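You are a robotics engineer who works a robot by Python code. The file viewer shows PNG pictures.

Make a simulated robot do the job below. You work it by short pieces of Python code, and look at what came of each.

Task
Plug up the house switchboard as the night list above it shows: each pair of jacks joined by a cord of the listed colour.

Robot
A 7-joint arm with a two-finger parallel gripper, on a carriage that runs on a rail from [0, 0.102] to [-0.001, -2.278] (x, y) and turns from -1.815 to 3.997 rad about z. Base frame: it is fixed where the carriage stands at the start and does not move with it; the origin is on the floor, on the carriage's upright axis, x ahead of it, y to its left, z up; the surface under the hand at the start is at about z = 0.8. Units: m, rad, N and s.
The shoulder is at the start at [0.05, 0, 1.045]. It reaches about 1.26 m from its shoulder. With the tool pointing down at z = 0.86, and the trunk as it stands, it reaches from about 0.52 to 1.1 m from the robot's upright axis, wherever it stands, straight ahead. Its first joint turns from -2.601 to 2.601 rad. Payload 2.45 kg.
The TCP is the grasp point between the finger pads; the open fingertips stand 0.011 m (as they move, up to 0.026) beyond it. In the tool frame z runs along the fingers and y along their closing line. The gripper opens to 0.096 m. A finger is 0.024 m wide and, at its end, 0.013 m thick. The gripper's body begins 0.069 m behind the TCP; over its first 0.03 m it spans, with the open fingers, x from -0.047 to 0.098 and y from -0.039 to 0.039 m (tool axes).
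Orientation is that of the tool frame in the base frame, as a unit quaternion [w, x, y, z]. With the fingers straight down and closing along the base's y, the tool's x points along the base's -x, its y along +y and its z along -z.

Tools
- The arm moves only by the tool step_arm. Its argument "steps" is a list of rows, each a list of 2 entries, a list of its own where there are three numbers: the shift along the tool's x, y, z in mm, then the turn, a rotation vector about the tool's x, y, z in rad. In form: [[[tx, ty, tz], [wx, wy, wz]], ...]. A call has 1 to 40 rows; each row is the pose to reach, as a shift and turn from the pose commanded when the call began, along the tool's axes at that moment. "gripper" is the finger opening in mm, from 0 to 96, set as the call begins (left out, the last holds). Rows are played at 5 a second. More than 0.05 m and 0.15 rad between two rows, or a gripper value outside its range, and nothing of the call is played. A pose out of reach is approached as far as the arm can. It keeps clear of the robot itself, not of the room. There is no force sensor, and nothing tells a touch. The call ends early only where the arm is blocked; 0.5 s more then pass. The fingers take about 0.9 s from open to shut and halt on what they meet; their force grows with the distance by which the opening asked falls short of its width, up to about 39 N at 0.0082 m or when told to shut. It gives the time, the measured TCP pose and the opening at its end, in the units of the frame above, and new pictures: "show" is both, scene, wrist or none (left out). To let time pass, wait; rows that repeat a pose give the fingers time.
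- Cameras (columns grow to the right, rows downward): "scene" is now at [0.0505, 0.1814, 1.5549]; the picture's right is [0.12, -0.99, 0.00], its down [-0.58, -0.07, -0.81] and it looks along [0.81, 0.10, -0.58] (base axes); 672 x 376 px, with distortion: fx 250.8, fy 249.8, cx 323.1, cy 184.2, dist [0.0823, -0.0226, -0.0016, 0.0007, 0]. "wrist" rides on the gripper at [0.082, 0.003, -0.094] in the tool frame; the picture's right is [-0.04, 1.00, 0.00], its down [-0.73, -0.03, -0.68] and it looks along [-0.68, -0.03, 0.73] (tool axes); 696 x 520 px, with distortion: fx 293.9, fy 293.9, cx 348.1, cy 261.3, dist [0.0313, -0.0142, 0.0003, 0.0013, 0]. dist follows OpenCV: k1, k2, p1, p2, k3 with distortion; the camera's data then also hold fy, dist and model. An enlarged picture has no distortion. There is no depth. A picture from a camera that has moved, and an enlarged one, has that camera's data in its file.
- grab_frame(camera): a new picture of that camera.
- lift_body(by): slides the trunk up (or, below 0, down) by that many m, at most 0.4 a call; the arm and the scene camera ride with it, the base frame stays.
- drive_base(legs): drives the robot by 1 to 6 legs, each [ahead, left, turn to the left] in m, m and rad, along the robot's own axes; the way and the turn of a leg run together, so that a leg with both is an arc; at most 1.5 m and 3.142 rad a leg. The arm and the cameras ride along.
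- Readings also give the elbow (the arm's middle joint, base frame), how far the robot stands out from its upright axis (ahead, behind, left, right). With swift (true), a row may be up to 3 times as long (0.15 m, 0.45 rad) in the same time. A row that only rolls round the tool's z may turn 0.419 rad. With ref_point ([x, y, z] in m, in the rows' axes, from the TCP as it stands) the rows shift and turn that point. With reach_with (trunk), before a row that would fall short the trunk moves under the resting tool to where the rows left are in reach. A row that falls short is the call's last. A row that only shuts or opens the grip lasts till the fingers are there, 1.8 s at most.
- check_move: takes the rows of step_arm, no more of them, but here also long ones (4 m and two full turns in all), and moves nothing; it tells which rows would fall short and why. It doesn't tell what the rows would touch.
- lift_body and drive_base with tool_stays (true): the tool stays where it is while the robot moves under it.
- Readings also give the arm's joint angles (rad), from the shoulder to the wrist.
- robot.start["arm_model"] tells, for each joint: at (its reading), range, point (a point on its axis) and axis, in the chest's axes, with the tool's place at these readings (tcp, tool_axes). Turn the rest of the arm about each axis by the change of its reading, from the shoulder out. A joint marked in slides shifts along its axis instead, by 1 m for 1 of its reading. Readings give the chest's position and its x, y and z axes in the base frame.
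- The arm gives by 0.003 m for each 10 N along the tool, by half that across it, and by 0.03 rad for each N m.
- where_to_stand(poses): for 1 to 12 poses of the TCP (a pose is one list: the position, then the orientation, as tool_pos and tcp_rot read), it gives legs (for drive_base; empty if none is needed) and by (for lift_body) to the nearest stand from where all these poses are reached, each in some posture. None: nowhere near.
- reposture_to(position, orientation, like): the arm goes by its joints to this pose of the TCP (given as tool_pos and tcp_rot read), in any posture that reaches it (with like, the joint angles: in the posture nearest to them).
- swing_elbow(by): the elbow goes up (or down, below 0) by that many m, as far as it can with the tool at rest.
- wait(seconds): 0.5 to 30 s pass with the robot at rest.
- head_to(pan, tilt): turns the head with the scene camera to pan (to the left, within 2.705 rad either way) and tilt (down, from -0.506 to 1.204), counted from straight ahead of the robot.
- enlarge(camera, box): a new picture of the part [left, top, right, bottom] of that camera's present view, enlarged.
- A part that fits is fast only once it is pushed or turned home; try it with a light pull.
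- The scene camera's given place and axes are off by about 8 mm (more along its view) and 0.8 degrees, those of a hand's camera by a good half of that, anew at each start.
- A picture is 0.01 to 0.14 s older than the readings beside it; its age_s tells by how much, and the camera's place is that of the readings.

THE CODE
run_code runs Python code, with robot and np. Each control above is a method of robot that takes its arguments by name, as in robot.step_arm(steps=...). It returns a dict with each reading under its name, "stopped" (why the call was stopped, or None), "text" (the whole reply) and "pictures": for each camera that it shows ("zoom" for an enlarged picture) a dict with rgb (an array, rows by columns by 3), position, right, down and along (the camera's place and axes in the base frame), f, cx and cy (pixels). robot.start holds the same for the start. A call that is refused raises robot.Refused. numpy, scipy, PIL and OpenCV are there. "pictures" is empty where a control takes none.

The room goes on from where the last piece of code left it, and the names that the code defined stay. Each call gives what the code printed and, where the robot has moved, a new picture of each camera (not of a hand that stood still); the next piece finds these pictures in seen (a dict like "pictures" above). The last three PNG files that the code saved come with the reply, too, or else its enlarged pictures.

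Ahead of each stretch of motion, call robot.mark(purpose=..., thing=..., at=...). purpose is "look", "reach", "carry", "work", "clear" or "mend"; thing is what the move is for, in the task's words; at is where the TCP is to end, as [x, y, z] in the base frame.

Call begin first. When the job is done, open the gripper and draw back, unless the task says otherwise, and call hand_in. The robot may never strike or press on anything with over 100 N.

Request:
begin()

```text
The code runs in /workdir/runs/start0.
time: 0.0
tool_pos: [0.8025, 0.4364, 1.2133]
tcp_rot: [0.0, 0.0, 1.0, 0.001]
gripper_width: 0.0961
joint angles: [-0.524, 1.988, 0.229, 0.262, 0.0, -1.988, 0.524]
elbow: [0.723, 0.3901, 1.3894]
trunk travel left (down, up): [-0.55, 0.16]
robot x, y, heading: [-0.0059, -0.0031, -0.002]
stands out: [0.853, 0.218, 0.505, 2.488]
chest position: [0.0003, -0.0005, 1.0448]
chest axes: [[1.0, 0.0, 0.0], [0.0, 1.0, 0.0], [0.0, 0.0, 1.0]]
head pan, tilt: [0.119, 0.625]
at 0 s; pictures: scene, wrist
```

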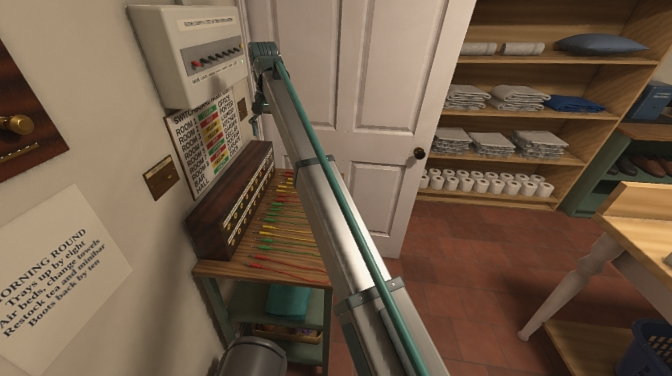

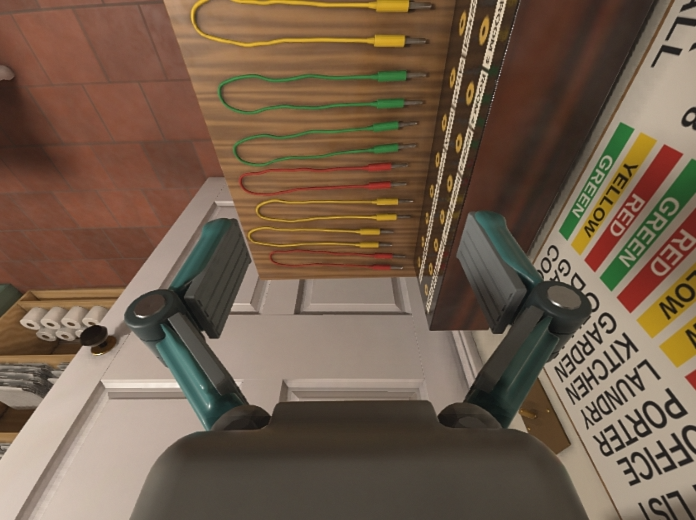

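```python
import json
s=robot.start
print(s.keys())
print(s['arm_model'])
for k,v in s['pictures'].items():
    print(k,{a:b for a,b in v.items() if a!='rgb'})
print(s['text'])
r1=robot.enlarge(camera='scene',box=[150,80,290,220])
r2=robot.enlarge(camera='scene',box=[180,130,340,300])
print(r1['text'])
print({a:b for a,b in r1['pictures']['zoom'].items() if a!='rgb'}, r1['pictures']['zoom']['rgb'].shape)
```

```text
dict_keys(['stopped', 'text', 'time', 'tool_pos', 'tcp_rot', 'gripper_width', 'joint angles', 'elbow', 'trunk travel left (down, up)', 'robot x, y, heading', 'stands out', 'chest position', 'chest axes', 'head pan, tilt', 'pictures', 'arm_model'])
{'at': [-0.5243, 1.98828, 0.22934, 0.26197, 0.0, -1.98828, 0.5243], 'range': [[-2.56563, 2.56563], [0.66323, 2.40855], [0.0, 0.29671], [0.0, 0.29671], [-2.86234, 2.86234], [-2.00713, 2.00713], [-3.00197, 3.00197]], 'point': [[0.05, 0.0, -0.13], [0.05, 0.0, 0.0], [0.5006, 0.2606, 0.2308], [0.7237, 0.3896, 0.3452], [0.7237, 0.3896, 0.3452], [0.8028, 0.4354, 0.3857], [0.8028, 0.4353, 0.3207]], 'axis': [[0.0, 0.0, -1.0], [0.5006, -0.8657, 0.0], [0.7913, 0.4576, 0.4054], [0.7913, 0.4576, 0.4054], [0.7913, 0.4576, 0.4054], [0.5006, -0.8657, 0.0], [0.0, 0.0, -1.0]], 'slides': [False, False, True, True, False, False, False], 'tcp': [0.8028, 0.4353, 0.1691], 'tool_axes': [[-1.0, 0.0, 0.0], [0.0, 1.0, 0.0], [0.0, 0.0, -1.0]]}
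scene {'position': array([0.0505, 0.1814, 1.5549]), 'right': array([ 0.1177, -0.993 ,  0.    ]), 'down': array([-0.5809, -0.0689, -0.8111]), 'along': array([ 0.8054,  0.0955, -0.5849]), 'f': 250.8, 'cx': 323.1, 'cy': 184.2, 'fy': 249.8, 'dist': array([ 0.0823, -0.0226, -0.0016,  0.0007,  0.    ]), 'model': 'radial', 'age_s': 0.025}
wrist {'position': array([0.7204, 0.4378, 1.3084]), 'right': array([ 0.0403,  0.9992, -0.001 ]), 'down': array([ 0.7332, -0.0289,  0.6795]), 'along': array([ 0.6788, -0.0281, -0.7338]), 'f': 293.9, 'cx': 348.1, 'cy': 261.3, 'fy': 293.9, 'dist': array([ 0.0313, -0.0142,  0.0003,  0.0013,  0.    ]), 'model': 'radial', 'age_s': 0.033}
time: 0.0
tool_pos: [0.8025, 0.4364, 1.2133]
tcp_rot: [0.0, 0.0, 1.0, 0.001]
gripper_width: 0.0961
joint angles: [-0.524, 1.988, 0.229, 0.262, 0.0, -1.988, 0.524]
elbow: [0.723, 0.3901, 1.3894]
trunk travel left (down, up): [-0.55, 0.16]
robot x, y, heading: [-0.0059, -0.0031, -0.002]
stands out: [0.853, 0.218, 0.505, 2.488]
chest position: [0.0003, -0.0005, 1.0448]
chest axes: [[1.0, 0.0, 0.0], [0.0, 1.0, 0.0], [0.0, 0.0, 1.0]]
head pan, tilt: [0.119, 0.625]
2.72 times; it has an f, cx and cy of its own
{'position': array([0.0505, 0.1814, 1.5549]), 'right': array([ 0.1177, -0.993 ,  0.    ]), 'down': array([-0.5809, -0.0689, -0.8111]), 'along': array([ 0.8054,  0.0955, -0.5849]), 'f': 682.4, 'cx': 608.5, 'cy': 279.9, 'age_s': 0.025} (378, 672, 3)
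at 0 s; pictures: 002_zoom.png, 003_zoom.png
```

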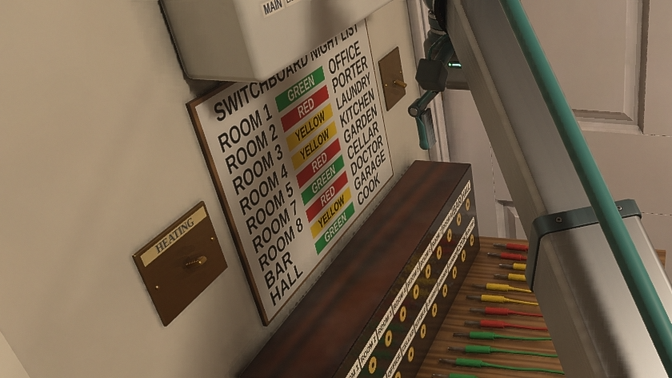

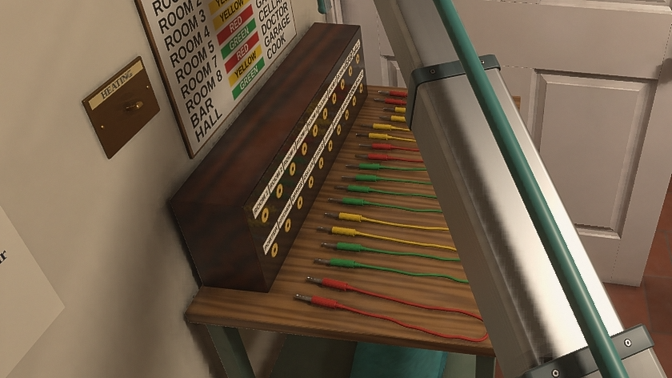

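```python
from PIL import Image
def zoom(cam,box,name=None):
    r=robot.enlarge(camera=cam,box=box)
    p=r['pictures']['zoom']
    if name: Image.fromarray(p['rgb']).save(name)
    return p
z1=zoom('scene',[160,100,260,200],'a.png')
z2=zoom('scene',[205,195,295,275],'b.png')
z3=zoom('wrist',[340,0,560,165],'c.png')
```

```text
at 0 s; pictures: a.png, b.png, c.png
```

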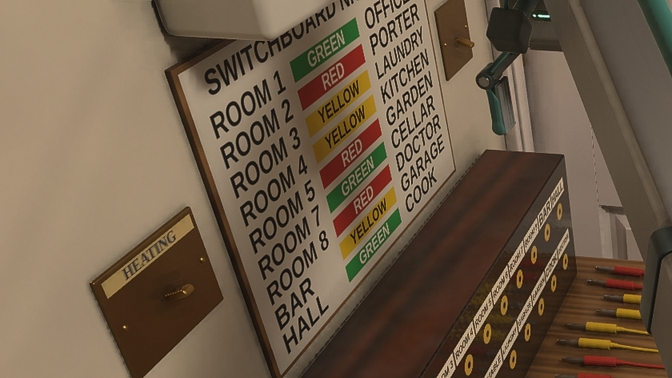

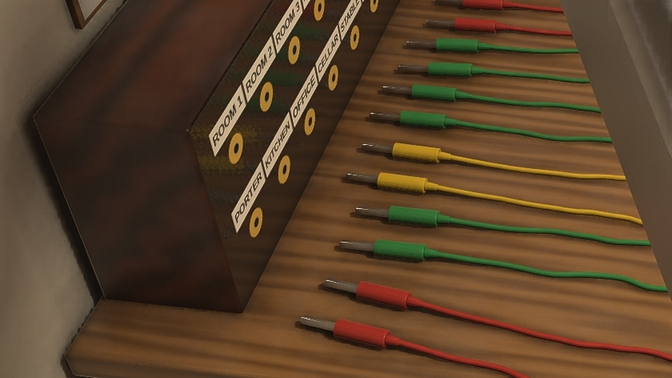

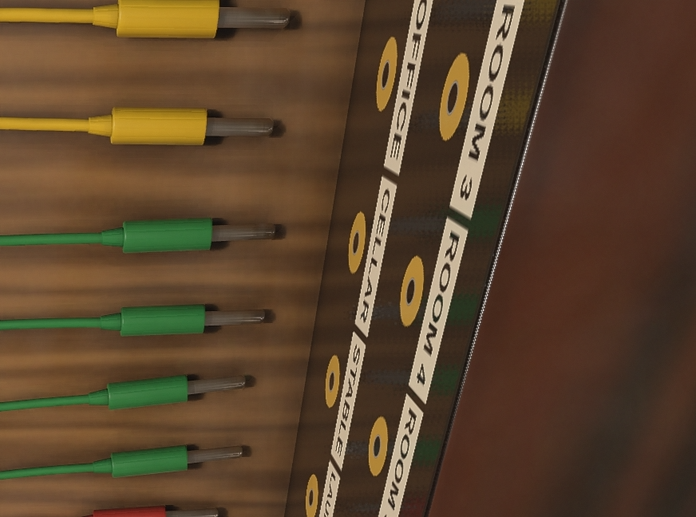

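```python
import cv2
from scipy.spatial.transform import Rotation as R
np.set_printoptions(precision=4,suppress=True,linewidth=150)
def ray(p,uv):
    u,v=uv
    if 'dist' in p and p.get('dist') is not None:
        K=np.array([[p['f'],0,p['cx']],[0,p.get('fy',p['f']),p['cy']],[0,0,1.]])
        x,y=cv2.undistortPoints(np.array([[[u,v]]],float),K,np.array(p['dist'],float))[0,0]
    else:
        x=(u-p['cx'])/p['f'];y=(v-p['cy'])/p.get('fy',p['f'])
    d=x*np.array(p['right'])+y*np.array(p['down'])+np.array(p['along'])
    return np.array(p['position'],float),d/np.linalg.norm(d)
def onplane(p,uv,ax,val):
    o,d=ray(p,uv); return o+d*(val-o[ax])/d[ax]
def tri(*obs):
    A=np.zeros((3,3));b=np.zeros(3);rs=[]
    for p,uv in obs:
        o,d=ray(p,uv);M=np.eye(3)-np.outer(d,d);A+=M;b+=M@o;rs.append((o,d))
    X=np.linalg.solve(A,b)
    return X,[round(float(np.linalg.norm(np.cross(X-o,d))),4) for o,d in rs]
def proj(p,X):
    X=np.atleast_2d(X)-np.array(p['position'])
    c=np.stack([X@np.array(p['right']),X@np.array(p['down']),X@np.array(p['along'])],1)
    K=np.array([[p['f'],0,p['cx']],[0,p.get('fy',p['f']),p['cy']],[0,0,1.]])
    dist=np.array(p['dist'],float) if p.get('dist') is not None else np.zeros(5)
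    return cv2.projectPoints(c,np.zeros(3),np.zeros(3),K,dist)[0][:,0]
print('room3',tri((z2,(319,9)),(z3,(454,96))))
print('office',tri((z2,(309,121)),(z3,(387,73))))
print('cellar',tri((z2,(333,77)),(z3,(357,242))))
print('stable',tri((z2,(354,37)),(z3,(332,381))))
print('y tip a',tri((z2,(346,177)),(z3,(290,18))))
print('y tip b',tri((z2,(360,147)),(z3,(277,127))))
print('y body front b',tri((z2,(394,150)),(z3,(207,126))))
print('y body rear b',tri((z2,(439,156)),(z3,(112,126))))
print('g tip',tri((z2,(368,115)),(z3,(275,231))))
S0=robot.start['pictures']['scene'];W0=robot.start['pictures']['wrist']
for uv in [(242,312),(103,299),(70,360)]: print(onplane(z2,uv,2,0.8))
for uv in [(258,278),(416,277),(163,0)]: print(onplane(W0,uv,2,0.8))
z4=zoom('wrist',[340,140,560,340],'a.png')
z5=zoom('wrist',[150,0,460,300],'b.png')
z6=zoom('scene',[235,140,295,215],'c.png')
```

```text
room3 (array([0.7574, 0.5589, 0.9576]), [0.0035, 0.0035])
office (array([0.7605, 0.5845, 0.8269]), [0.0044, 0.0044])
cellar (array([0.82  , 0.5847, 0.8251]), [0.0046, 0.0046])
stable (array([0.8798, 0.5854, 0.8228]), [0.0052, 0.0052])
y tip a (array([0.7439, 0.553 , 0.7791]), [0.0047, 0.0047])
y tip b (array([0.7819, 0.5532, 0.7782]), [0.0051, 0.0051])
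y body front b (array([0.7798, 0.5206, 0.7807]), [0.005, 0.005])
y body rear b (array([0.7776, 0.4777, 0.7812]), [0.0056, 0.0056])
g tip (array([0.8228, 0.5586, 0.7785]), [0.0059, 0.0059])
[0.5811 0.5788 0.8   ]
[0.58 0.69 0.8 ]
[0.5258 0.6865 0.8   ]
[1.2383 0.1923 0.8   ]
[1.2502 0.5839 0.8   ]
[0.7247 0.1989 0.8   ]
at 0 s; pictures: a.png, b.png, c.png
```

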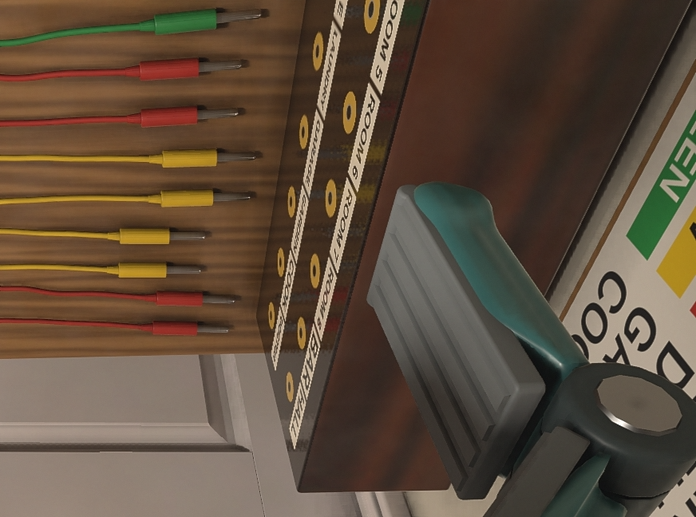

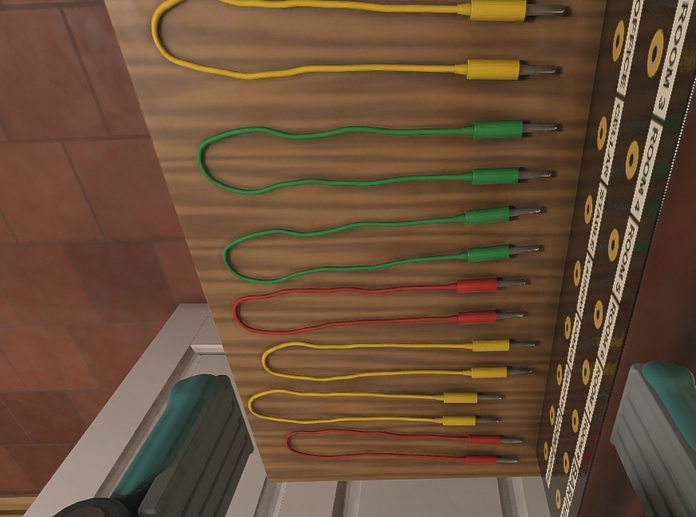

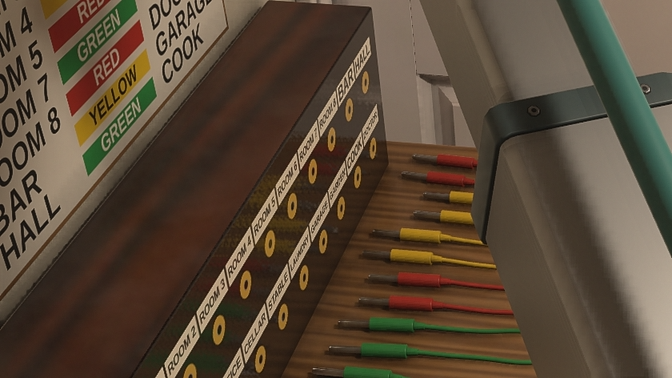

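```python
def Rtool(theta=0,phi=0,psi=0):
    # theta: fingers lean toward the board (+y); phi: roll about plug axis, fingers toward +x; psi: yaw about z (deg)
    R0=np.array([[0,-1,0],[-1,0,0],[0,0,-1.]]).T   # columns x,y,z
    return R.from_euler('z',psi,degrees=True).as_matrix()@R.from_euler('y',-phi,degrees=True).as_matrix()@R.from_euler('x',theta,degrees=True).as_matrix()@R0
def quat(M):
    q=R.from_matrix(M).as_quat(); return [float(q[3]),float(q[0]),float(q[1]),float(q[2])]
def qmat(q): return R.from_quat([q[1],q[2],q[3],q[0]]).as_matrix()
print(Rtool(20,30,0))
for uv in [(228,330),(234,300),(203,269),(203,236),(252,196),(256,155),(241,114),(243,64),(262,14)]:
    print(onplane(z4,uv,2,0.79), onplane(z4,uv,2,0.80))
for uv in [(318,51),(303,131),(291,201),(280,261),(271,315)]: print('L',onplane(z4,uv,1,0.585))
for uv in [(349,113),(330,198),(314,271),(301,333),(289,387)]: print('U',onplane(z4,uv,1,0.585))
r=robot.where_to_stand(poses=[[1.16,0.545,0.84]+quat(Rtool(20,55)),[0.6,0.49,0.82]+quat(Rtool(20,0)),[1.03,0.49,0.82]+quat(Rtool(20,0))])
print(r['text'])
za=zoom('wrist',[405,170,485,250],'a.png')
zb=zoom('wrist',[400,220,480,300],'b.png')
for n,z in (('a.png',za),('b.png',zb)):
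    im=Image.fromarray(z['rgb']).rotate(90,expand=True); im=im.resize((im.width*2,im.height*2),Image.LANCZOS); im.save(n)
```

```text
[[ 0.171  -0.866   0.4698]
 [-0.9397  0.      0.342 ]
 [-0.2962 -0.5    -0.8138]]
[1.2267 0.5497 0.79  ] [1.2169 0.5475 0.8   ]
[1.1887 0.5519 0.79  ] [1.1797 0.5497 0.8   ]
[1.1509 0.5214 0.79  ] [1.1426 0.5198 0.8   ]
[1.1147 0.5192 0.79  ] [1.1071 0.5176 0.8   ]
[1.0757 0.5563 0.79  ] [1.0689 0.554  0.8   ]
[1.0377 0.5554 0.79  ] [1.0315 0.5531 0.8   ]
[1.0021 0.5404 0.79  ] [0.9966 0.5384 0.8   ]
[0.963  0.5381 0.79  ] [0.9583 0.5361 0.8   ]
[0.9278 0.5475 0.79  ] [0.9238 0.5454 0.8   ]
L [0.9481 0.585  0.8062]
L [1.0108 0.585  0.8028]
L [1.0732 0.585  0.8023]
L [1.1365 0.585  0.7998]
L [1.1993 0.585  0.8   ]
U [0.949  0.585  0.8911]
U [1.0113 0.585  0.8892]
U [1.0747 0.585  0.8878]
U [1.1367 0.585  0.8877]
U [1.2008 0.585  0.8861]
legs: None
by: None
at 0 s; pictures: scene, wrist, a.png, b.png
```

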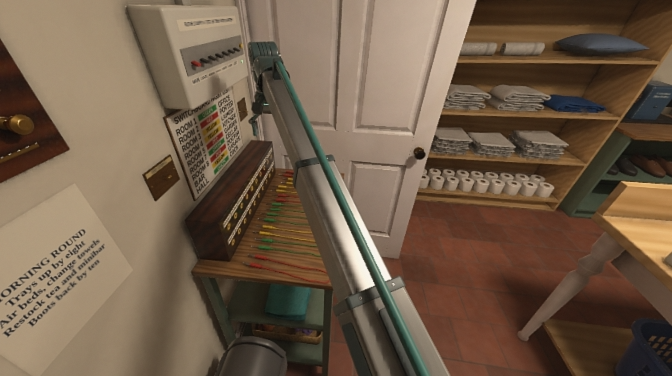

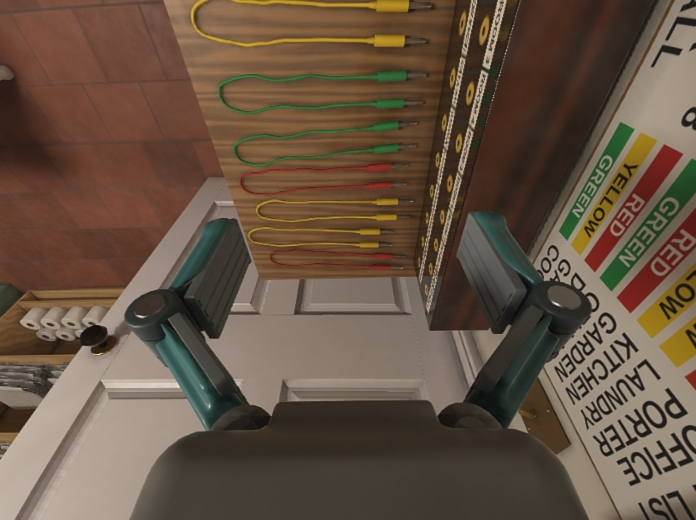

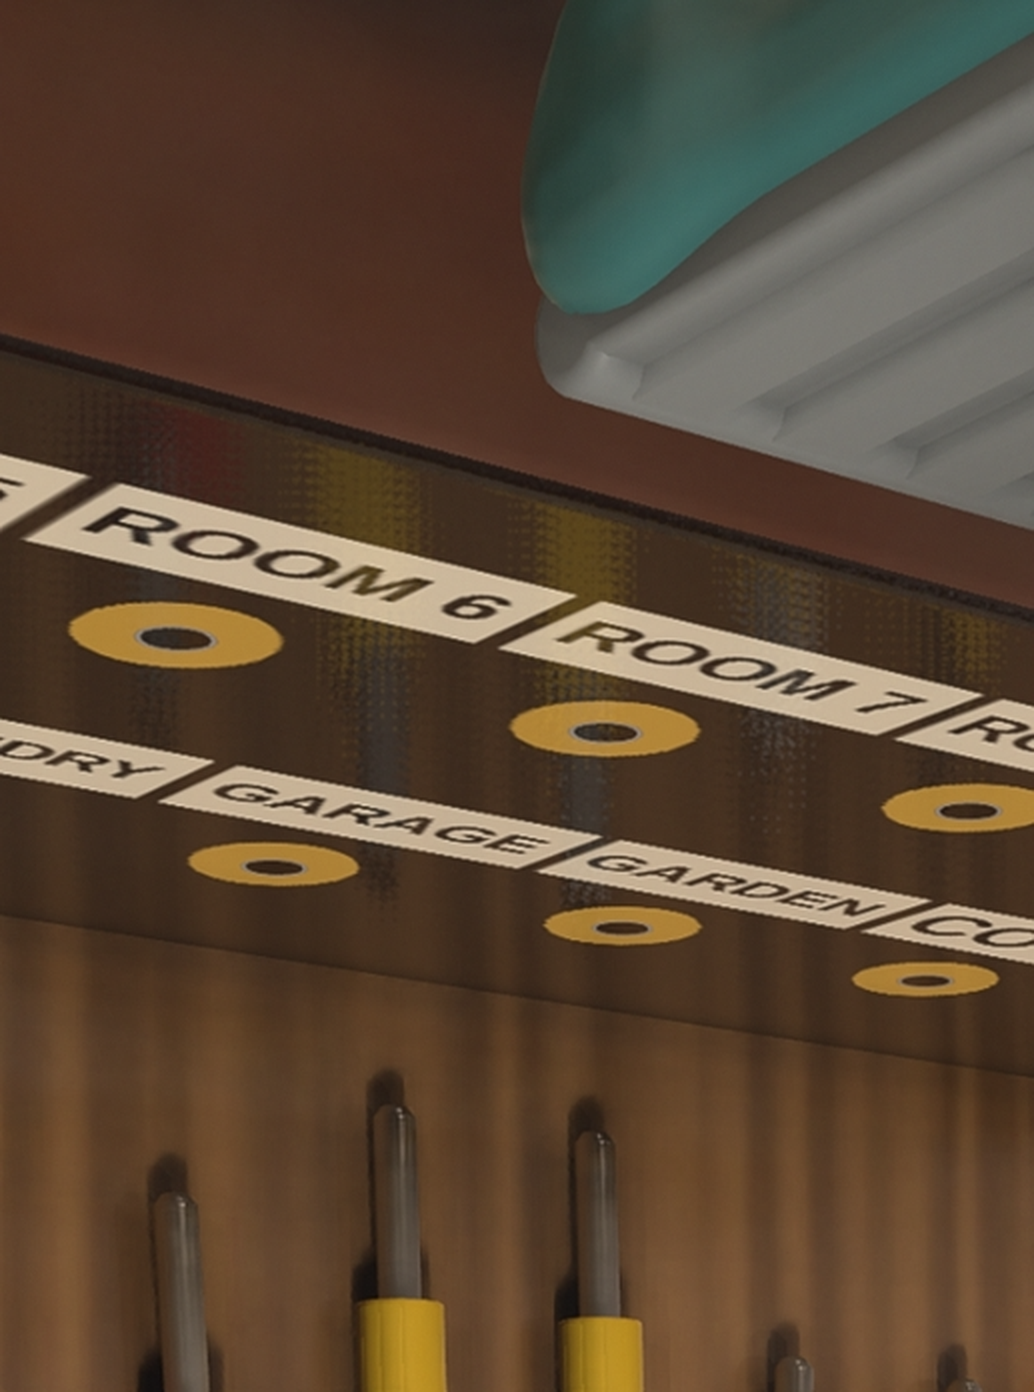

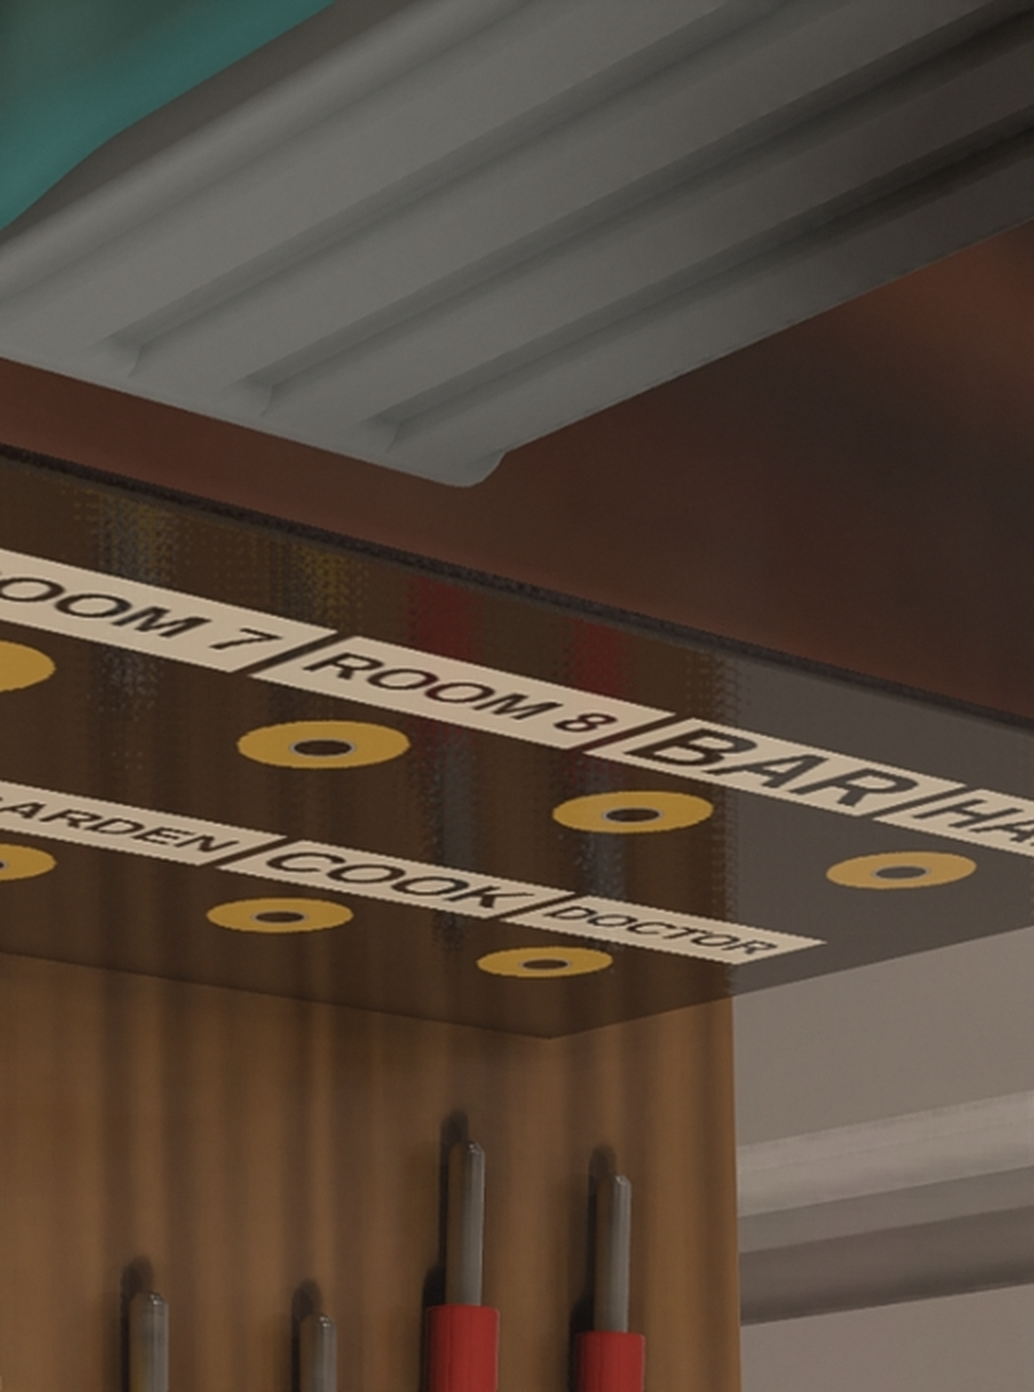

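```python
def small(name='s.png'):
    Image.fromarray(np.zeros((8,8,3),np.uint8)).save(name)
def zoom_at(cam,uv,half=43,W=None):
    w,h=(696,520) if cam=='wrist' else (672,376)
    hx=half*w/h
    u=min(max(uv[0],hx),w-hx);v=min(max(uv[1],half),h-half)
    return zoom(cam,[int(round(u-hx)),int(round(v-half)),int(round(u+hx)),int(round(v+half))])
def gold_mask(rgb):
    hsv=cv2.cvtColor(cv2.GaussianBlur(rgb,(0,0),0.8),cv2.COLOR_RGB2HSV).astype(int)
    return hsv
def find_ring(z,guess,maxd=80):
    rgb=cv2.GaussianBlur(z['rgb'],(0,0),0.8).astype(float)
    g=rgb[...,0]*0.5+rgb[...,1]*0.5-rgb[...,2]
    best=None
    m=(g>55).astype(np.uint8)
    cs,hi=cv2.findContours(m,cv2.RETR_CCOMP,cv2.CHAIN_APPROX_NONE)
    for i,c in enumerate(cs):
        if hi[0][i][3]!=-1 or len(c)<40 or hi[0][i][2]==-1: continue
        e=cv2.fitEllipse(c)
        a=np.pi*e[1][0]*e[1][1]/4
        if abs(cv2.contourArea(c)/a-1)>0.04: continue
        if c[:,0,0].min()<1 or c[:,0,1].min()<1 or c[:,0,0].max()>m.shape[1]-2 or c[:,0,1].max()>m.shape[0]-2: continue
        kids=[cs[j] for j in range(len(cs)) if hi[0][j][3]==i and len(cs[j])>10]
        if not kids: continue
        k=max(kids,key=cv2.contourArea);ek=cv2.fitEllipse(k)
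        d=np.hypot(e[0][0]-guess[0],e[0][1]-guess[1])
        if d<maxd and (best is None or d<best[0]): best=(d,e,ek,c[:,0].astype(float),k[:,0].astype(float))
    return best
# hand-read starting guesses in the start wrist picture
g0={('L',2):(462,23),('L',3):(453,77),('L',4):(445,121),('L',5):(439,157),('L',6):(435,183),('L',7):(431,205),('L',8):(428,224),('L',9):(425,241),
    ('U',2):(484,30),('U',3):(471,92),('U',4):(460,141),('U',5):(450,176),('U',6):(444,203),('U',7):(439,227),('U',8):(435,246),('U',9):(431,264)}
OBS=[]  # (view id, key, zoom cam dict, uv)
def strip(p): return {a:b for a,b in p.items() if a!='rgb'}
for k,uv in g0.items():
    z=zoom_at('wrist',uv)
    o,d=ray(W0,uv);gs=proj(z,o+d)[0]
    b=find_ring(z,gs,50)
    if b is None: print(k,'none');continue
    OBS.append((0,k,strip(z),b[2][0]))
    print(k,np.round(b[1][0],1),np.round(b[2][0],1),np.round(b[1][1],1),onplane(z,b[2][0],1,0.58))
am=robot.start['arm_model']
def ik(p,M,base=(0,0.102,0.0),zc=1.0448):
    h=base[2];Rb=R.from_euler('z',h).as_matrix()
    w=Rb.T@(np.array(p)-0.2166*M[:,2]-np.array([base[0],base[1],zc]))-np.array([0.05,0,0])
    L=np.linalg.norm(w);q1=-np.arctan2(w[1],w[0]);el=np.arcsin(w[2]/L)
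    a=w/L;s=np.array([a[1],-a[0],0]);s/=np.linalg.norm(s);u=np.cross(s,a)
    Mz=Rb.T@M
    z=Mz[:,2];q6=-np.arccos(np.clip(z@a,-1,1))
    q5=np.arctan2(-(z@s)*1,-(z@u))
    return dict(L=round(L,4),q1=round(q1,3),q2=round(el+np.pi/2,3),q5=round(q5,3),q6=round(q6,3))
print(ik([0.8028,0.4353,1.2139],np.diag([-1,1,-1.]),(0,0,0)))
for p,a in (([1.16,0.545,0.84],(20,55)),([0.6,0.49,0.82],(20,0)),([1.03,0.49,0.82],(20,0)),([1.0,0.49,0.82],(20,0))):
    print(p,a,ik(p,Rtool(*a)),robot.where_to_stand(poses=[p+quat(Rtool(*a))])['text'].replace('\n',' '))
small()
```

```text
('L', 2) [350.  140.6] [347.6 142.6] [ 32.1 142.1] [0.7623 0.58   0.8248]
('L', 3) [345.2 261.8] [343.2 262.5] [ 28.8 117.8] [0.8217 0.58   0.8236]
('L', 4) [344.8 266.8] [343.3 266.4] [25.2 99.4] [0.8812 0.58   0.8229]
('L', 5) [340.2 273.9] [338.6 274.2] [22.9 88.8] [0.9414 0.58   0.8215]
('L', 6) none
('L', 7) none
('L', 8) [342.9 223.6] [341.5 222.9] [16.6 71.2] [1.062 0.58  0.819]
('L', 9) [335.9 261.9] [334.9 262. ] [14.3 65.4] [1.1228 0.58   0.8182]
('U', 2) [348.5 183.4] [345.2 185.8] [ 46.2 168.9] [0.7623 0.58   0.9072]
('U', 3) [342.7 264.6] [339.8 266.4] [ 39.8 134.3] [0.8218 0.58   0.9062]
('U', 4) [341.7 270.5] [339.5 270.7] [ 34.  112.8] [0.8815 0.58   0.9053]
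('U', 5) [347.3 302.4] [345.7 302.1] [29.8 99.1] [0.9413 0.58   0.9043]
('U', 6) none
('U', 7) none
('U', 8) [355.6 252. ] [354.  251.7] [21.1 79.3] [1.0623 0.58   0.9023]
('U', 9) [348.  288.7] [346.3 287.3] [18.2 74.2] [1.1234 0.58   0.9008]
{'L': np.float64(0.9513), 'q1': np.float64(-0.524), 'q2': np.float64(1.988), 'q5': np.float64(-0.0), 'q6': np.float64(-1.988)}
[1.16, 0.545, 0.84] (20, 55) {'L': np.float64(1.0167), 'q1': np.float64(-0.373), 'q2': np.float64(1.484), 'q5': np.float64(0.082), 'q6': np.float64(-0.484)} legs: None by: None
[0.6, 0.49, 0.82] (20, 0) {'L': np.float64(0.6336), 'q1': np.float64(-0.519), 'q2': np.float64(1.537), 'q5': np.float64(0.308), 'q6': np.float64(-1.368)} legs: [] by: 0.0
[1.03, 0.49, 0.82] (20, 0) {'L': np.float64(1.0293), 'q1': np.float64(-0.31), 'q2': np.float64(1.55), 'q5': np.float64(0.334), 'q6': np.float64(-1.447)} legs: None by: None
[1.0, 0.49, 0.82] (20, 0) {'L': np.float64(1.0007), 'q1': np.float64(-0.319), 'q2': np.float64(1.55), 'q5': np.float64(0.334), 'q6': np.float64(-1.443)} legs: None by: None
at 0 s; pictures: scene, wrist, s.png
```

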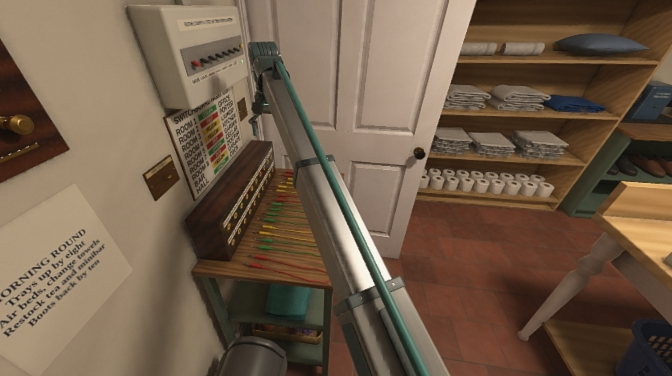

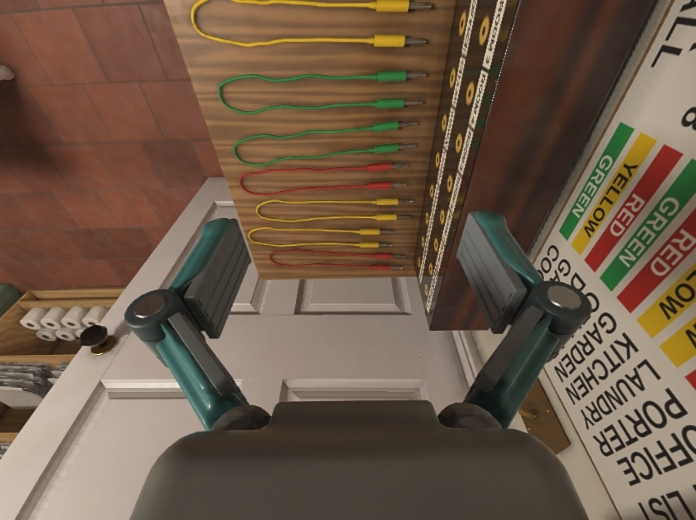

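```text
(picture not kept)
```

```python
OBS=[(v,(k[0],int(round((onplane(c,uv,1,0.58)[0]-0.7623)/0.06))+2),c,uv) for v,k,c,uv in OBS]
for uv in [(428,251),(429,267),(424,241),(425,243)]:
    pass
for key,X in ((('L',6),[1.0017,0.58,0.820]),(('L',9),[1.183,0.58,0.817]),(('U',6),[1.0017,0.58,0.903]),(('U',9),[1.184,0.58,0.900])):
    z=zoom_at('wrist',proj(W0,X)[0]);b=find_ring(z,proj(z,X)[0],30)
    if b is not None: OBS.append((0,key,strip(z),b[2][0]));print(key,onplane(z,b[2][0],1,0.58))
print([o[1] for o in OBS])
CP=np.array([0.8028,0.4353,1.2139]);CR=np.diag([-1,1,-1.])
def row(p,M):
    return [list(map(float,CR.T@(np.array(p)-CP)*1000)),list(map(float,R.from_matrix(CR.T@M).as_rotvec()))]
for x in (0.85,0.9,0.95,0.98,1.0):
    p=[x,0.49,0.82];M=Rtool(20,0)
    print(x,ik(p,M,(0,0,0))['L'],robot.where_to_stand(poses=[p+quat(M)])['text'].replace('\n',' '),'|',robot.check_move(steps=[row(p,M)])['text'].replace('\n',' '))
for p,a in (([1.06,0.545,0.84],(20,55)),([1.12,0.545,0.84],(20,70)),([1.18,0.545,0.84],(20,80))):
    M=Rtool(*a)
    print(p,ik(p,M,(0,0,0))['L'],robot.where_to_stand(poses=[p+quat(M)])['text'].replace('\n',' '),'|',robot.check_move(steps=[row(p,M)])['text'].replace('\n',' '))
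small()
```

```text
('L', 6) [1.0017 0.58   0.8197]
('L', 9) [1.1841 0.58   0.8167]
('U', 6) [1.0018 0.58   0.9028]
('U', 9) [1.1841 0.58   0.9004]
[('L', 2), ('L', 3), ('L', 4), ('L', 5), ('L', 7), ('L', 8), ('U', 2), ('U', 3), ('U', 4), ('U', 5), ('U', 7), ('U', 8), ('L', 6), ('L', 9), ('U', 6), ('U', 9)]
0.85 0.9019 legs: [[0.0, 0.0991, 0.0]] by: 0.0 | every row is in reach
0.9 0.9465 legs: [[0.0, 0.0991, 0.0]] by: 0.0 | every row is in reach
0.95 0.9917 legs: [[0.0, 0.0991, 0.0]] by: 0.0 | every row is in reach
0.98 1.019 legs: [[0.0, 0.0991, 0.0]] by: 0.0 | every row is in reach
1.0 1.0373 legs: None by: None | every row is in reach
[1.06, 0.545, 0.84] 0.9699 legs: [[0.0, 0.0991, 0.0]] by: 0.0 | every row is in reach
[1.12, 0.545, 0.84] 1.0061 legs: [[0.0, 0.0991, 0.0]] by: -0.1 | every row is in reach
[1.18, 0.545, 0.84] 1.0557 legs: None by: None | would fall short: row 1 (row 1: joint 3, 4 at its end (1 is at the shoulder); short by 0.003 m and 0.017 rad; the last pose is in reach with the trunk moved by -0.1 m; with reach_with the robot looks for a place from which the rows are in reach)
at 0 s; pictures: scene, wrist, s.png
```

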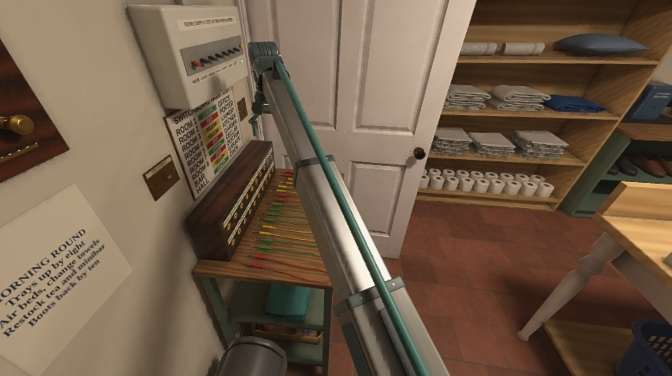

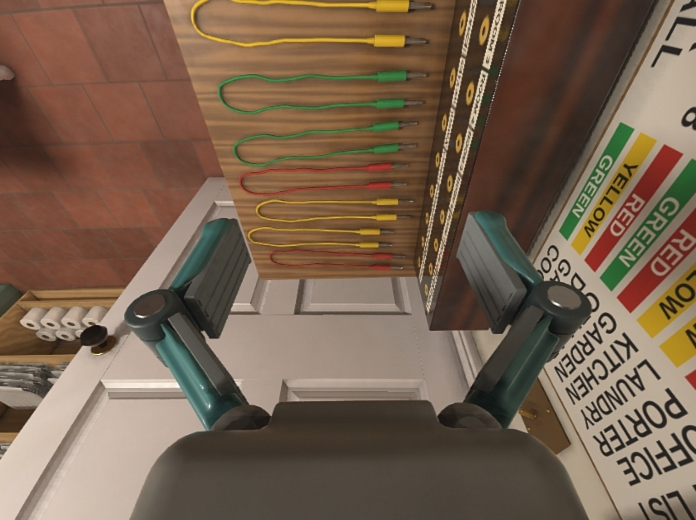

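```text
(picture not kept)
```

```python
from scipy.spatial.transform import Slerp
from scipy.interpolate import PchipInterpolator
LOG=[]
def path_rows(wps,vmax=0.04,wmax=0.12,ease=True):
    # smooth path from the commanded pose through waypoints [(p,M),...]
    P=[CP]+[np.array(w[0],float) for w in wps];Ms=[CR]+[w[1] for w in wps]
    rv=[R.from_matrix(CR.T@m).as_rotvec() for m in Ms]
    seg=[max(np.linalg.norm(P[i+1]-P[i])/(wps[i][2] if len(wps[i])>2 else vmax),R.from_matrix(Ms[i].T@Ms[i+1]).magnitude()/wmax,0.3) for i in range(len(wps))]
    s=np.r_[0,np.cumsum(seg)]
    if len(wps)>1:
        fp=PchipInterpolator(s,np.array(P));fr=PchipInterpolator(s,np.array(rv))
    else:
        fp=lambda t:P[0]+np.outer(t/s[-1],P[1]-P[0]);fr=lambda t:np.outer(t/s[-1],rv[1])
    n=max(1,int(np.ceil(s[-1]+(1 if ease and s[-1]>1.5 else 0))))
    while True:
        w=np.ones(n)
        if ease and n>2: w[0]=0.55;w[-1]=0.45
        t=np.cumsum(w)/w.sum()*s[-1]
        pp=fp(t);rr=fr(t)
        dp=np.linalg.norm(np.diff(np.vstack([CP,pp]),axis=0),axis=1).max()
        Rs=R.from_rotvec(np.vstack([np.zeros(3),rr]));dr=(Rs[:-1].inv()*Rs[1:]).magnitude().max()
        if dp<0.049 and dr<0.147: break
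        n+=1
    return [(pp[i],CR@R.from_rotvec(rr[i]).as_matrix()) for i in range(n)]
def play(poses,gripper=None,show='none'):
    global CP,CR,LAST
    kw=dict(steps=[row(p,M) for p,M in poses],show=show)
    if gripper is not None: kw['gripper']=gripper
    r=robot.step_arm(**kw);LAST=r
    CP,CR=np.array(poses[-1][0]),poses[-1][1]
    e=np.array(r['tool_pos'])-CP;er=R.from_matrix(qmat(r['tcp_rot'])@CR.T).as_rotvec()
    print('t %.1f rows %d pos'%(r['time'],len(poses)),np.array(r['tool_pos']),'err mm',np.round(e*1000,1),'rot',np.round(er,3),'grip',r['gripper_width'],'stopped',r['stopped'])
    if r['stopped'] or 'short' in r['text']: print(r['text'])
    LOG.append((r['time'],CP.copy(),CR.copy(),np.array(r['tool_pos']),r['tcp_rot']))
    return r
def go(wps,gripper=None,show='none',**k): return play(path_rows(wps,**k),gripper,show)
VIEWS={0:dict(cam=strip(W0),CP=CP.copy(),CR=CR.copy(),tp=np.array(robot.start['tool_pos']),tq=robot.start['tcp_rot'])}
tgt=[0.88,0.27,1.0]
robot.mark(purpose='reach',thing='red cord plug',at=tgt)
r=go([(tgt,Rtool(20))],gripper=27,show='both')
print(r['text'])
print(strip(r['pictures']['wrist']))
```

```text
t 3.6 rows 15 pos [0.8796 0.2699 0.9993] err mm [-0.4 -0.1 -0.7] rot [ 0.002  0.002 -0.003] grip 0.0271 stopped None
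time: 3.6
tool_pos: [0.8796, 0.2699, 0.9993]
tcp_rot: [0.123, -0.695, 0.697, 0.124]
gripper_width: 0.0271
joint angles: [-0.232, 1.754, 0.188, 0.218, 0.342, -1.663, -1.29]
elbow: [0.7842, 0.1709, 1.1872]
joints allow a turn about the tool's z of: [4.189, -1.571]
trunk travel left (down, up): [-0.55, 0.16]
robot x, y, heading: [-0.0059, -0.0031, -0.002]
stands out: [0.925, 0.218, 0.312, 2.488]
chest position: [0.0003, -0.0005, 1.0448]
chest axes: [[1.0, 0.0, 0.0], [0.0, 1.0, 0.0], [0.0, 0.0, 1.0]]
head pan, tilt: [0.119, 0.625]
{'position': array([0.8771, 0.1602, 1.0595]), 'right': array([-0.9991,  0.0398,  0.0133]), 'down': array([0.03  , 0.4551, 0.8899]), 'along': array([ 0.0293,  0.8896, -0.4559]), 'f': 293.9, 'cx': 348.1, 'cy': 261.3, 'fy': 293.9, 'dist': array([ 0.0313, -0.0142,  0.0003,  0.0013,  0.    ]), 'model': 'radial', 'age_s': 0.022}
at 4 s; pictures: scene, wrist
```

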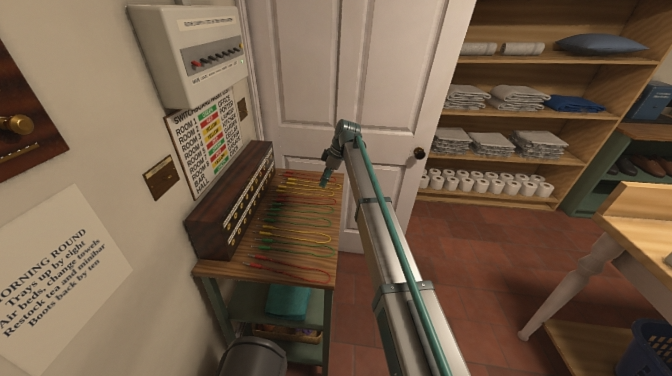

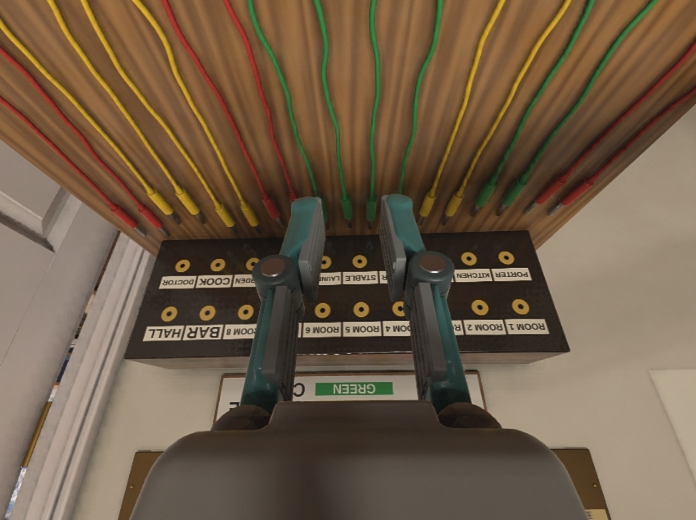

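```python
JX={(rw,i):np.array([0.7623+0.0602*(i-2),0.58,(0.824 if rw=='L' else 0.907)]) for rw in 'LU' for i in range(10)}
def new_view(r=None):
    r=r or LAST
    w=r['pictures']['wrist'] if 'wrist' in r['pictures'] else robot.grab_frame(camera='wrist')['pictures']['wrist']
    v=max(VIEWS)+1
    VIEWS[v]=dict(cam=strip(w),CP=CP.copy(),CR=CR.copy(),tp=np.array(r['tool_pos']),tq=r['tcp_rot'],rgb=w['rgb'])
    return v,w
def obs_jacks(v,w,pred=None,keys=None,maxd=60):
    pred=pred or (lambda cam,X:proj(cam,X)[0])
    got=[]
    for k,X in JX.items():
        if keys and k not in keys: continue
        if (X-w['position'])@w['along']<0.05: continue
        uv=pred(w,X)
        if not(15<uv[0]<681 and 15<uv[1]<400): continue
        z=zoom_at('wrist',uv);b=find_ring(z,pred(z,X),maxd)
        if b is None: continue
        if np.hypot(*(np.array(b[1][0])-b[2][0]))>0.08*max(b[1][1]): continue
        OBS.append((v,k,strip(z),b[2][0]));got.append(k)
    return got
v,w=new_view()
print(obs_jacks(v,w))
for o in OBS:
    if o[0]==1:
        m=[p for p in OBS if p[0]==0 and p[1]==o[1]]
        if m: print(o[1],tri((o[2],o[3]),(m[0][2],m[0][3])))
print(CR.T@(w['position']-CP), (np.diag([-1,1,-1.])@(W0['position']-np.array([0.8028,0.4353,1.2139]))))
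print(CR.T@np.array([w['right'],w['down'],w['along']]).T); print(np.diag([-1,1,-1.])@np.array([W0['right'],W0['down'],W0['along']]).T)
za=zoom('scene',[285,115,400,195],'a.png')
zb=zoom('scene',[230,160,350,300],'b.png')
zc=zoom('wrist',[290,180,410,270],'c.png')
```

```text
[]
[ 0.0828  0.0029 -0.0935] [ 0.0824  0.0025 -0.0945]
[[-0.0419 -0.732  -0.68  ]
 [ 0.9991 -0.03   -0.0293]
 [ 0.0011 -0.6806  0.7327]]
[[-0.0403 -0.7332 -0.6788]
 [ 0.9992 -0.0289 -0.0281]
 [ 0.001  -0.6795  0.7338]]
at 4 s; pictures: a.png, b.png, c.png
```

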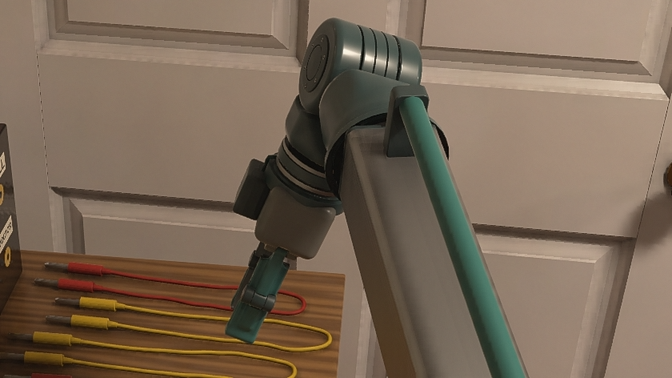

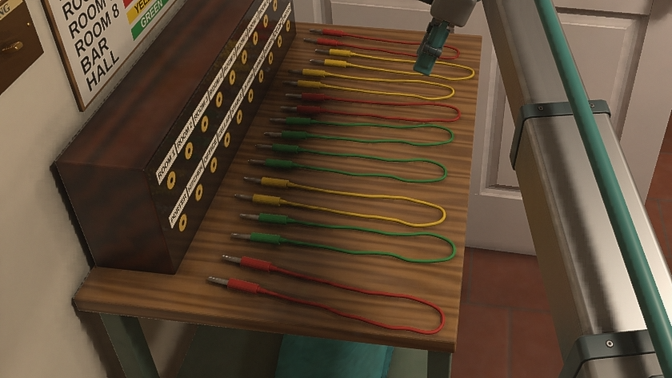

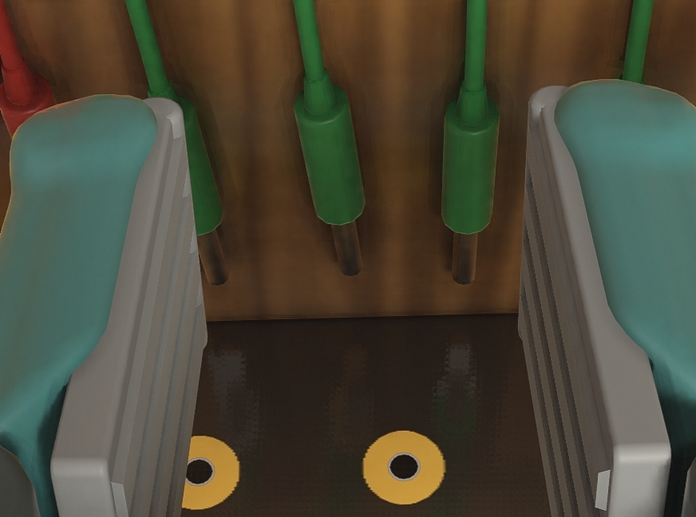

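```python
print(proj(w,JX[('L',4)]),proj(w,JX[('U',4)]),proj(w,JX[('L',0)]),proj(w,JX[('L',9)]))
pts={('L',0):(506,258),('L',1):(469,259),('L',4):(359,262),('L',8):(218,265),('L',9):(182,266),('U',0):(520,307),('U',1):(480,308),('U',4):(361,309),('U',5):(322,310),('U',7):(246,312),('U',8):(208,313),('U',9):(170,314)}
for k,uv in pts.items():
    z=zoom_at('wrist',uv);o,d=ray(w,uv);b=find_ring(z,proj(z,o+d)[0],40)
    if b is None: print(k,None);continue
    OBS.append((v,k,strip(z),b[2][0]))
    m=[p for p in OBS if p[0]==0 and p[1]==k]
    print(k,np.round(b[1][1],1),np.round(b[2][1],1),tri((z,b[2][0]),(m[0][2],m[0][3])) if m else onplane(z,b[2][0],1,0.58))
im=za['rgb'].copy()
im=cv2.resize(im,None,fx=2,fy=2,interpolation=cv2.INTER_CUBIC)
def tp(X): return CP+CR@np.array(X)
for X,c in (([0,0,0],(255,0,0)),([0,0,0.025],(255,0,0)),([-0.047,0,-0.069],(0,255,0)),([0.098,0,-0.069],(0,255,0)),([-0.047,0,-0.099],(0,255,0)),([0.098,0,-0.099],(0,255,0)),([0.082,0,-0.094],(0,0,255)),([0,0,-0.2166],(255,255,0))):
    u=proj(za,tp(X))[0]*2;cv2.circle(im,(int(u[0]),int(u[1])),4,c,-1)
Image.fromarray(im[:,300:1100]).save('a.png')
```

```text
[[352.9777 250.0852]] [[354.1352 298.1393]] [[503.7275 245.3219]] [[171.2043 255.694 ]]
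('L', 0) [71.2 93.9] [29.7 38.9] [0.6436 0.58   0.8461]
('L', 1) [74. 93.] [29.2 36.6] [0.7007 0.58   0.8458]
('L', 4) [76.6 85.2] [30.2 34.1] (array([0.8726, 0.5724, 0.8487]), [0.0, 0.0])
('L', 8) [70.9 91.1] [27.9 35.7] (array([1.098 , 0.5713, 0.8481]), [0.0002, 0.0002])
('L', 9) [67.2 90.8] [28.  37.7] (array([1.1545, 0.571 , 0.8478]), [0.0002, 0.0002])
('U', 0) [ 81.  105.6] [33.9 43.6] [0.6438 0.58   0.9258]
('U', 1) [ 83.9 102.6] [34.5 41.7] [0.701  0.58   0.9255]
('U', 4) [88.4 90.6] [36.7 38.6] (array([0.8728, 0.5723, 0.9272]), [0.0001, 0.0001])
('U', 5) [87.8 93.3] [35.5 38.1] (array([0.9291, 0.5721, 0.9269]), [0.0001, 0.0001])
('U', 7) [81.9 97.4] [33.4 39.6] (array([1.0417, 0.5714, 0.9267]), [0.0, 0.0])
('U', 8) [78.5 99.4] [33.4 41.7] (array([1.0981, 0.5711, 0.9265]), [0.0, 0.0])
('U', 9) [ 75.7 101.8] [32.1 42.4] (array([1.1544, 0.5709, 0.9264]), [0.0, 0.0])
at 4 s; pictures: a.png
```

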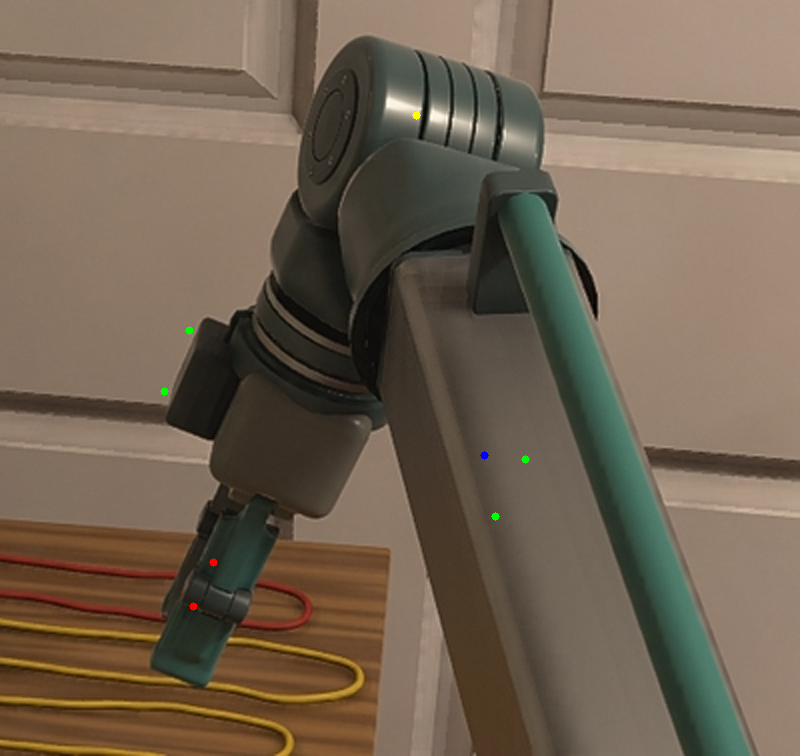

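```python
JX={(rw,i):np.array([0.8727+0.05635*(i-4),0.5723-0.00028*(i-4),(0.8485 if rw=='L' else 0.927)]) for rw in 'LU' for i in range(10)}
# plug measurement material from this view, kept for later
ZS1=[zoom('wrist',[x,165,x+116,252]) for x in range(85,520,72)]
robot.mark(purpose='reach',thing='red cord plug',at=[0.88,0.372,1.0])
r=robot.drive_base(legs=[[0,0.102,0]])
print(r['text'])
w=robot.grab_frame(camera='wrist')['pictures']['wrist']
print(strip(w))
Image.fromarray(w['rgb'][::-1,::-1]).save('a.png')
```

```text
time: 5.1
tool_pos: [0.8806, 0.3685, 0.9995]
tcp_rot: [0.123, -0.695, 0.698, 0.124]
gripper_width: 0.0271
joint angles: [-0.232, 1.754, 0.188, 0.218, 0.342, -1.663, -1.288]
elbow: [0.7825, 0.2731, 1.1858]
trunk travel left (down, up): [-0.55, 0.16]
robot x, y, heading: [-0.0046, 0.1007, 0.002]
stands out: [0.925, 0.219, 0.31, 2.588]
chest position: [-0.001, 0.0989, 1.0455]
chest axes: [[1.0, -0.0001, 0.0], [0.0001, 1.0, 0.0002], [0.0, -0.0002, 1.0]]
head pan, tilt: [0.119, 0.625]
{'position': array([0.8758, 0.259 , 1.0611]), 'right': array([-0.9991,  0.0401,  0.0127]), 'down': array([0.0296, 0.4558, 0.8897]), 'along': array([ 0.0299,  0.8892, -0.4565]), 'f': 293.9, 'cx': 348.1, 'cy': 261.3, 'fy': 293.9, 'dist': array([ 0.0313, -0.0142,  0.0003,  0.0013,  0.    ]), 'model': 'radial', 'age_s': 0.028}
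at 5 s; pictures: scene, wrist, a.png
```

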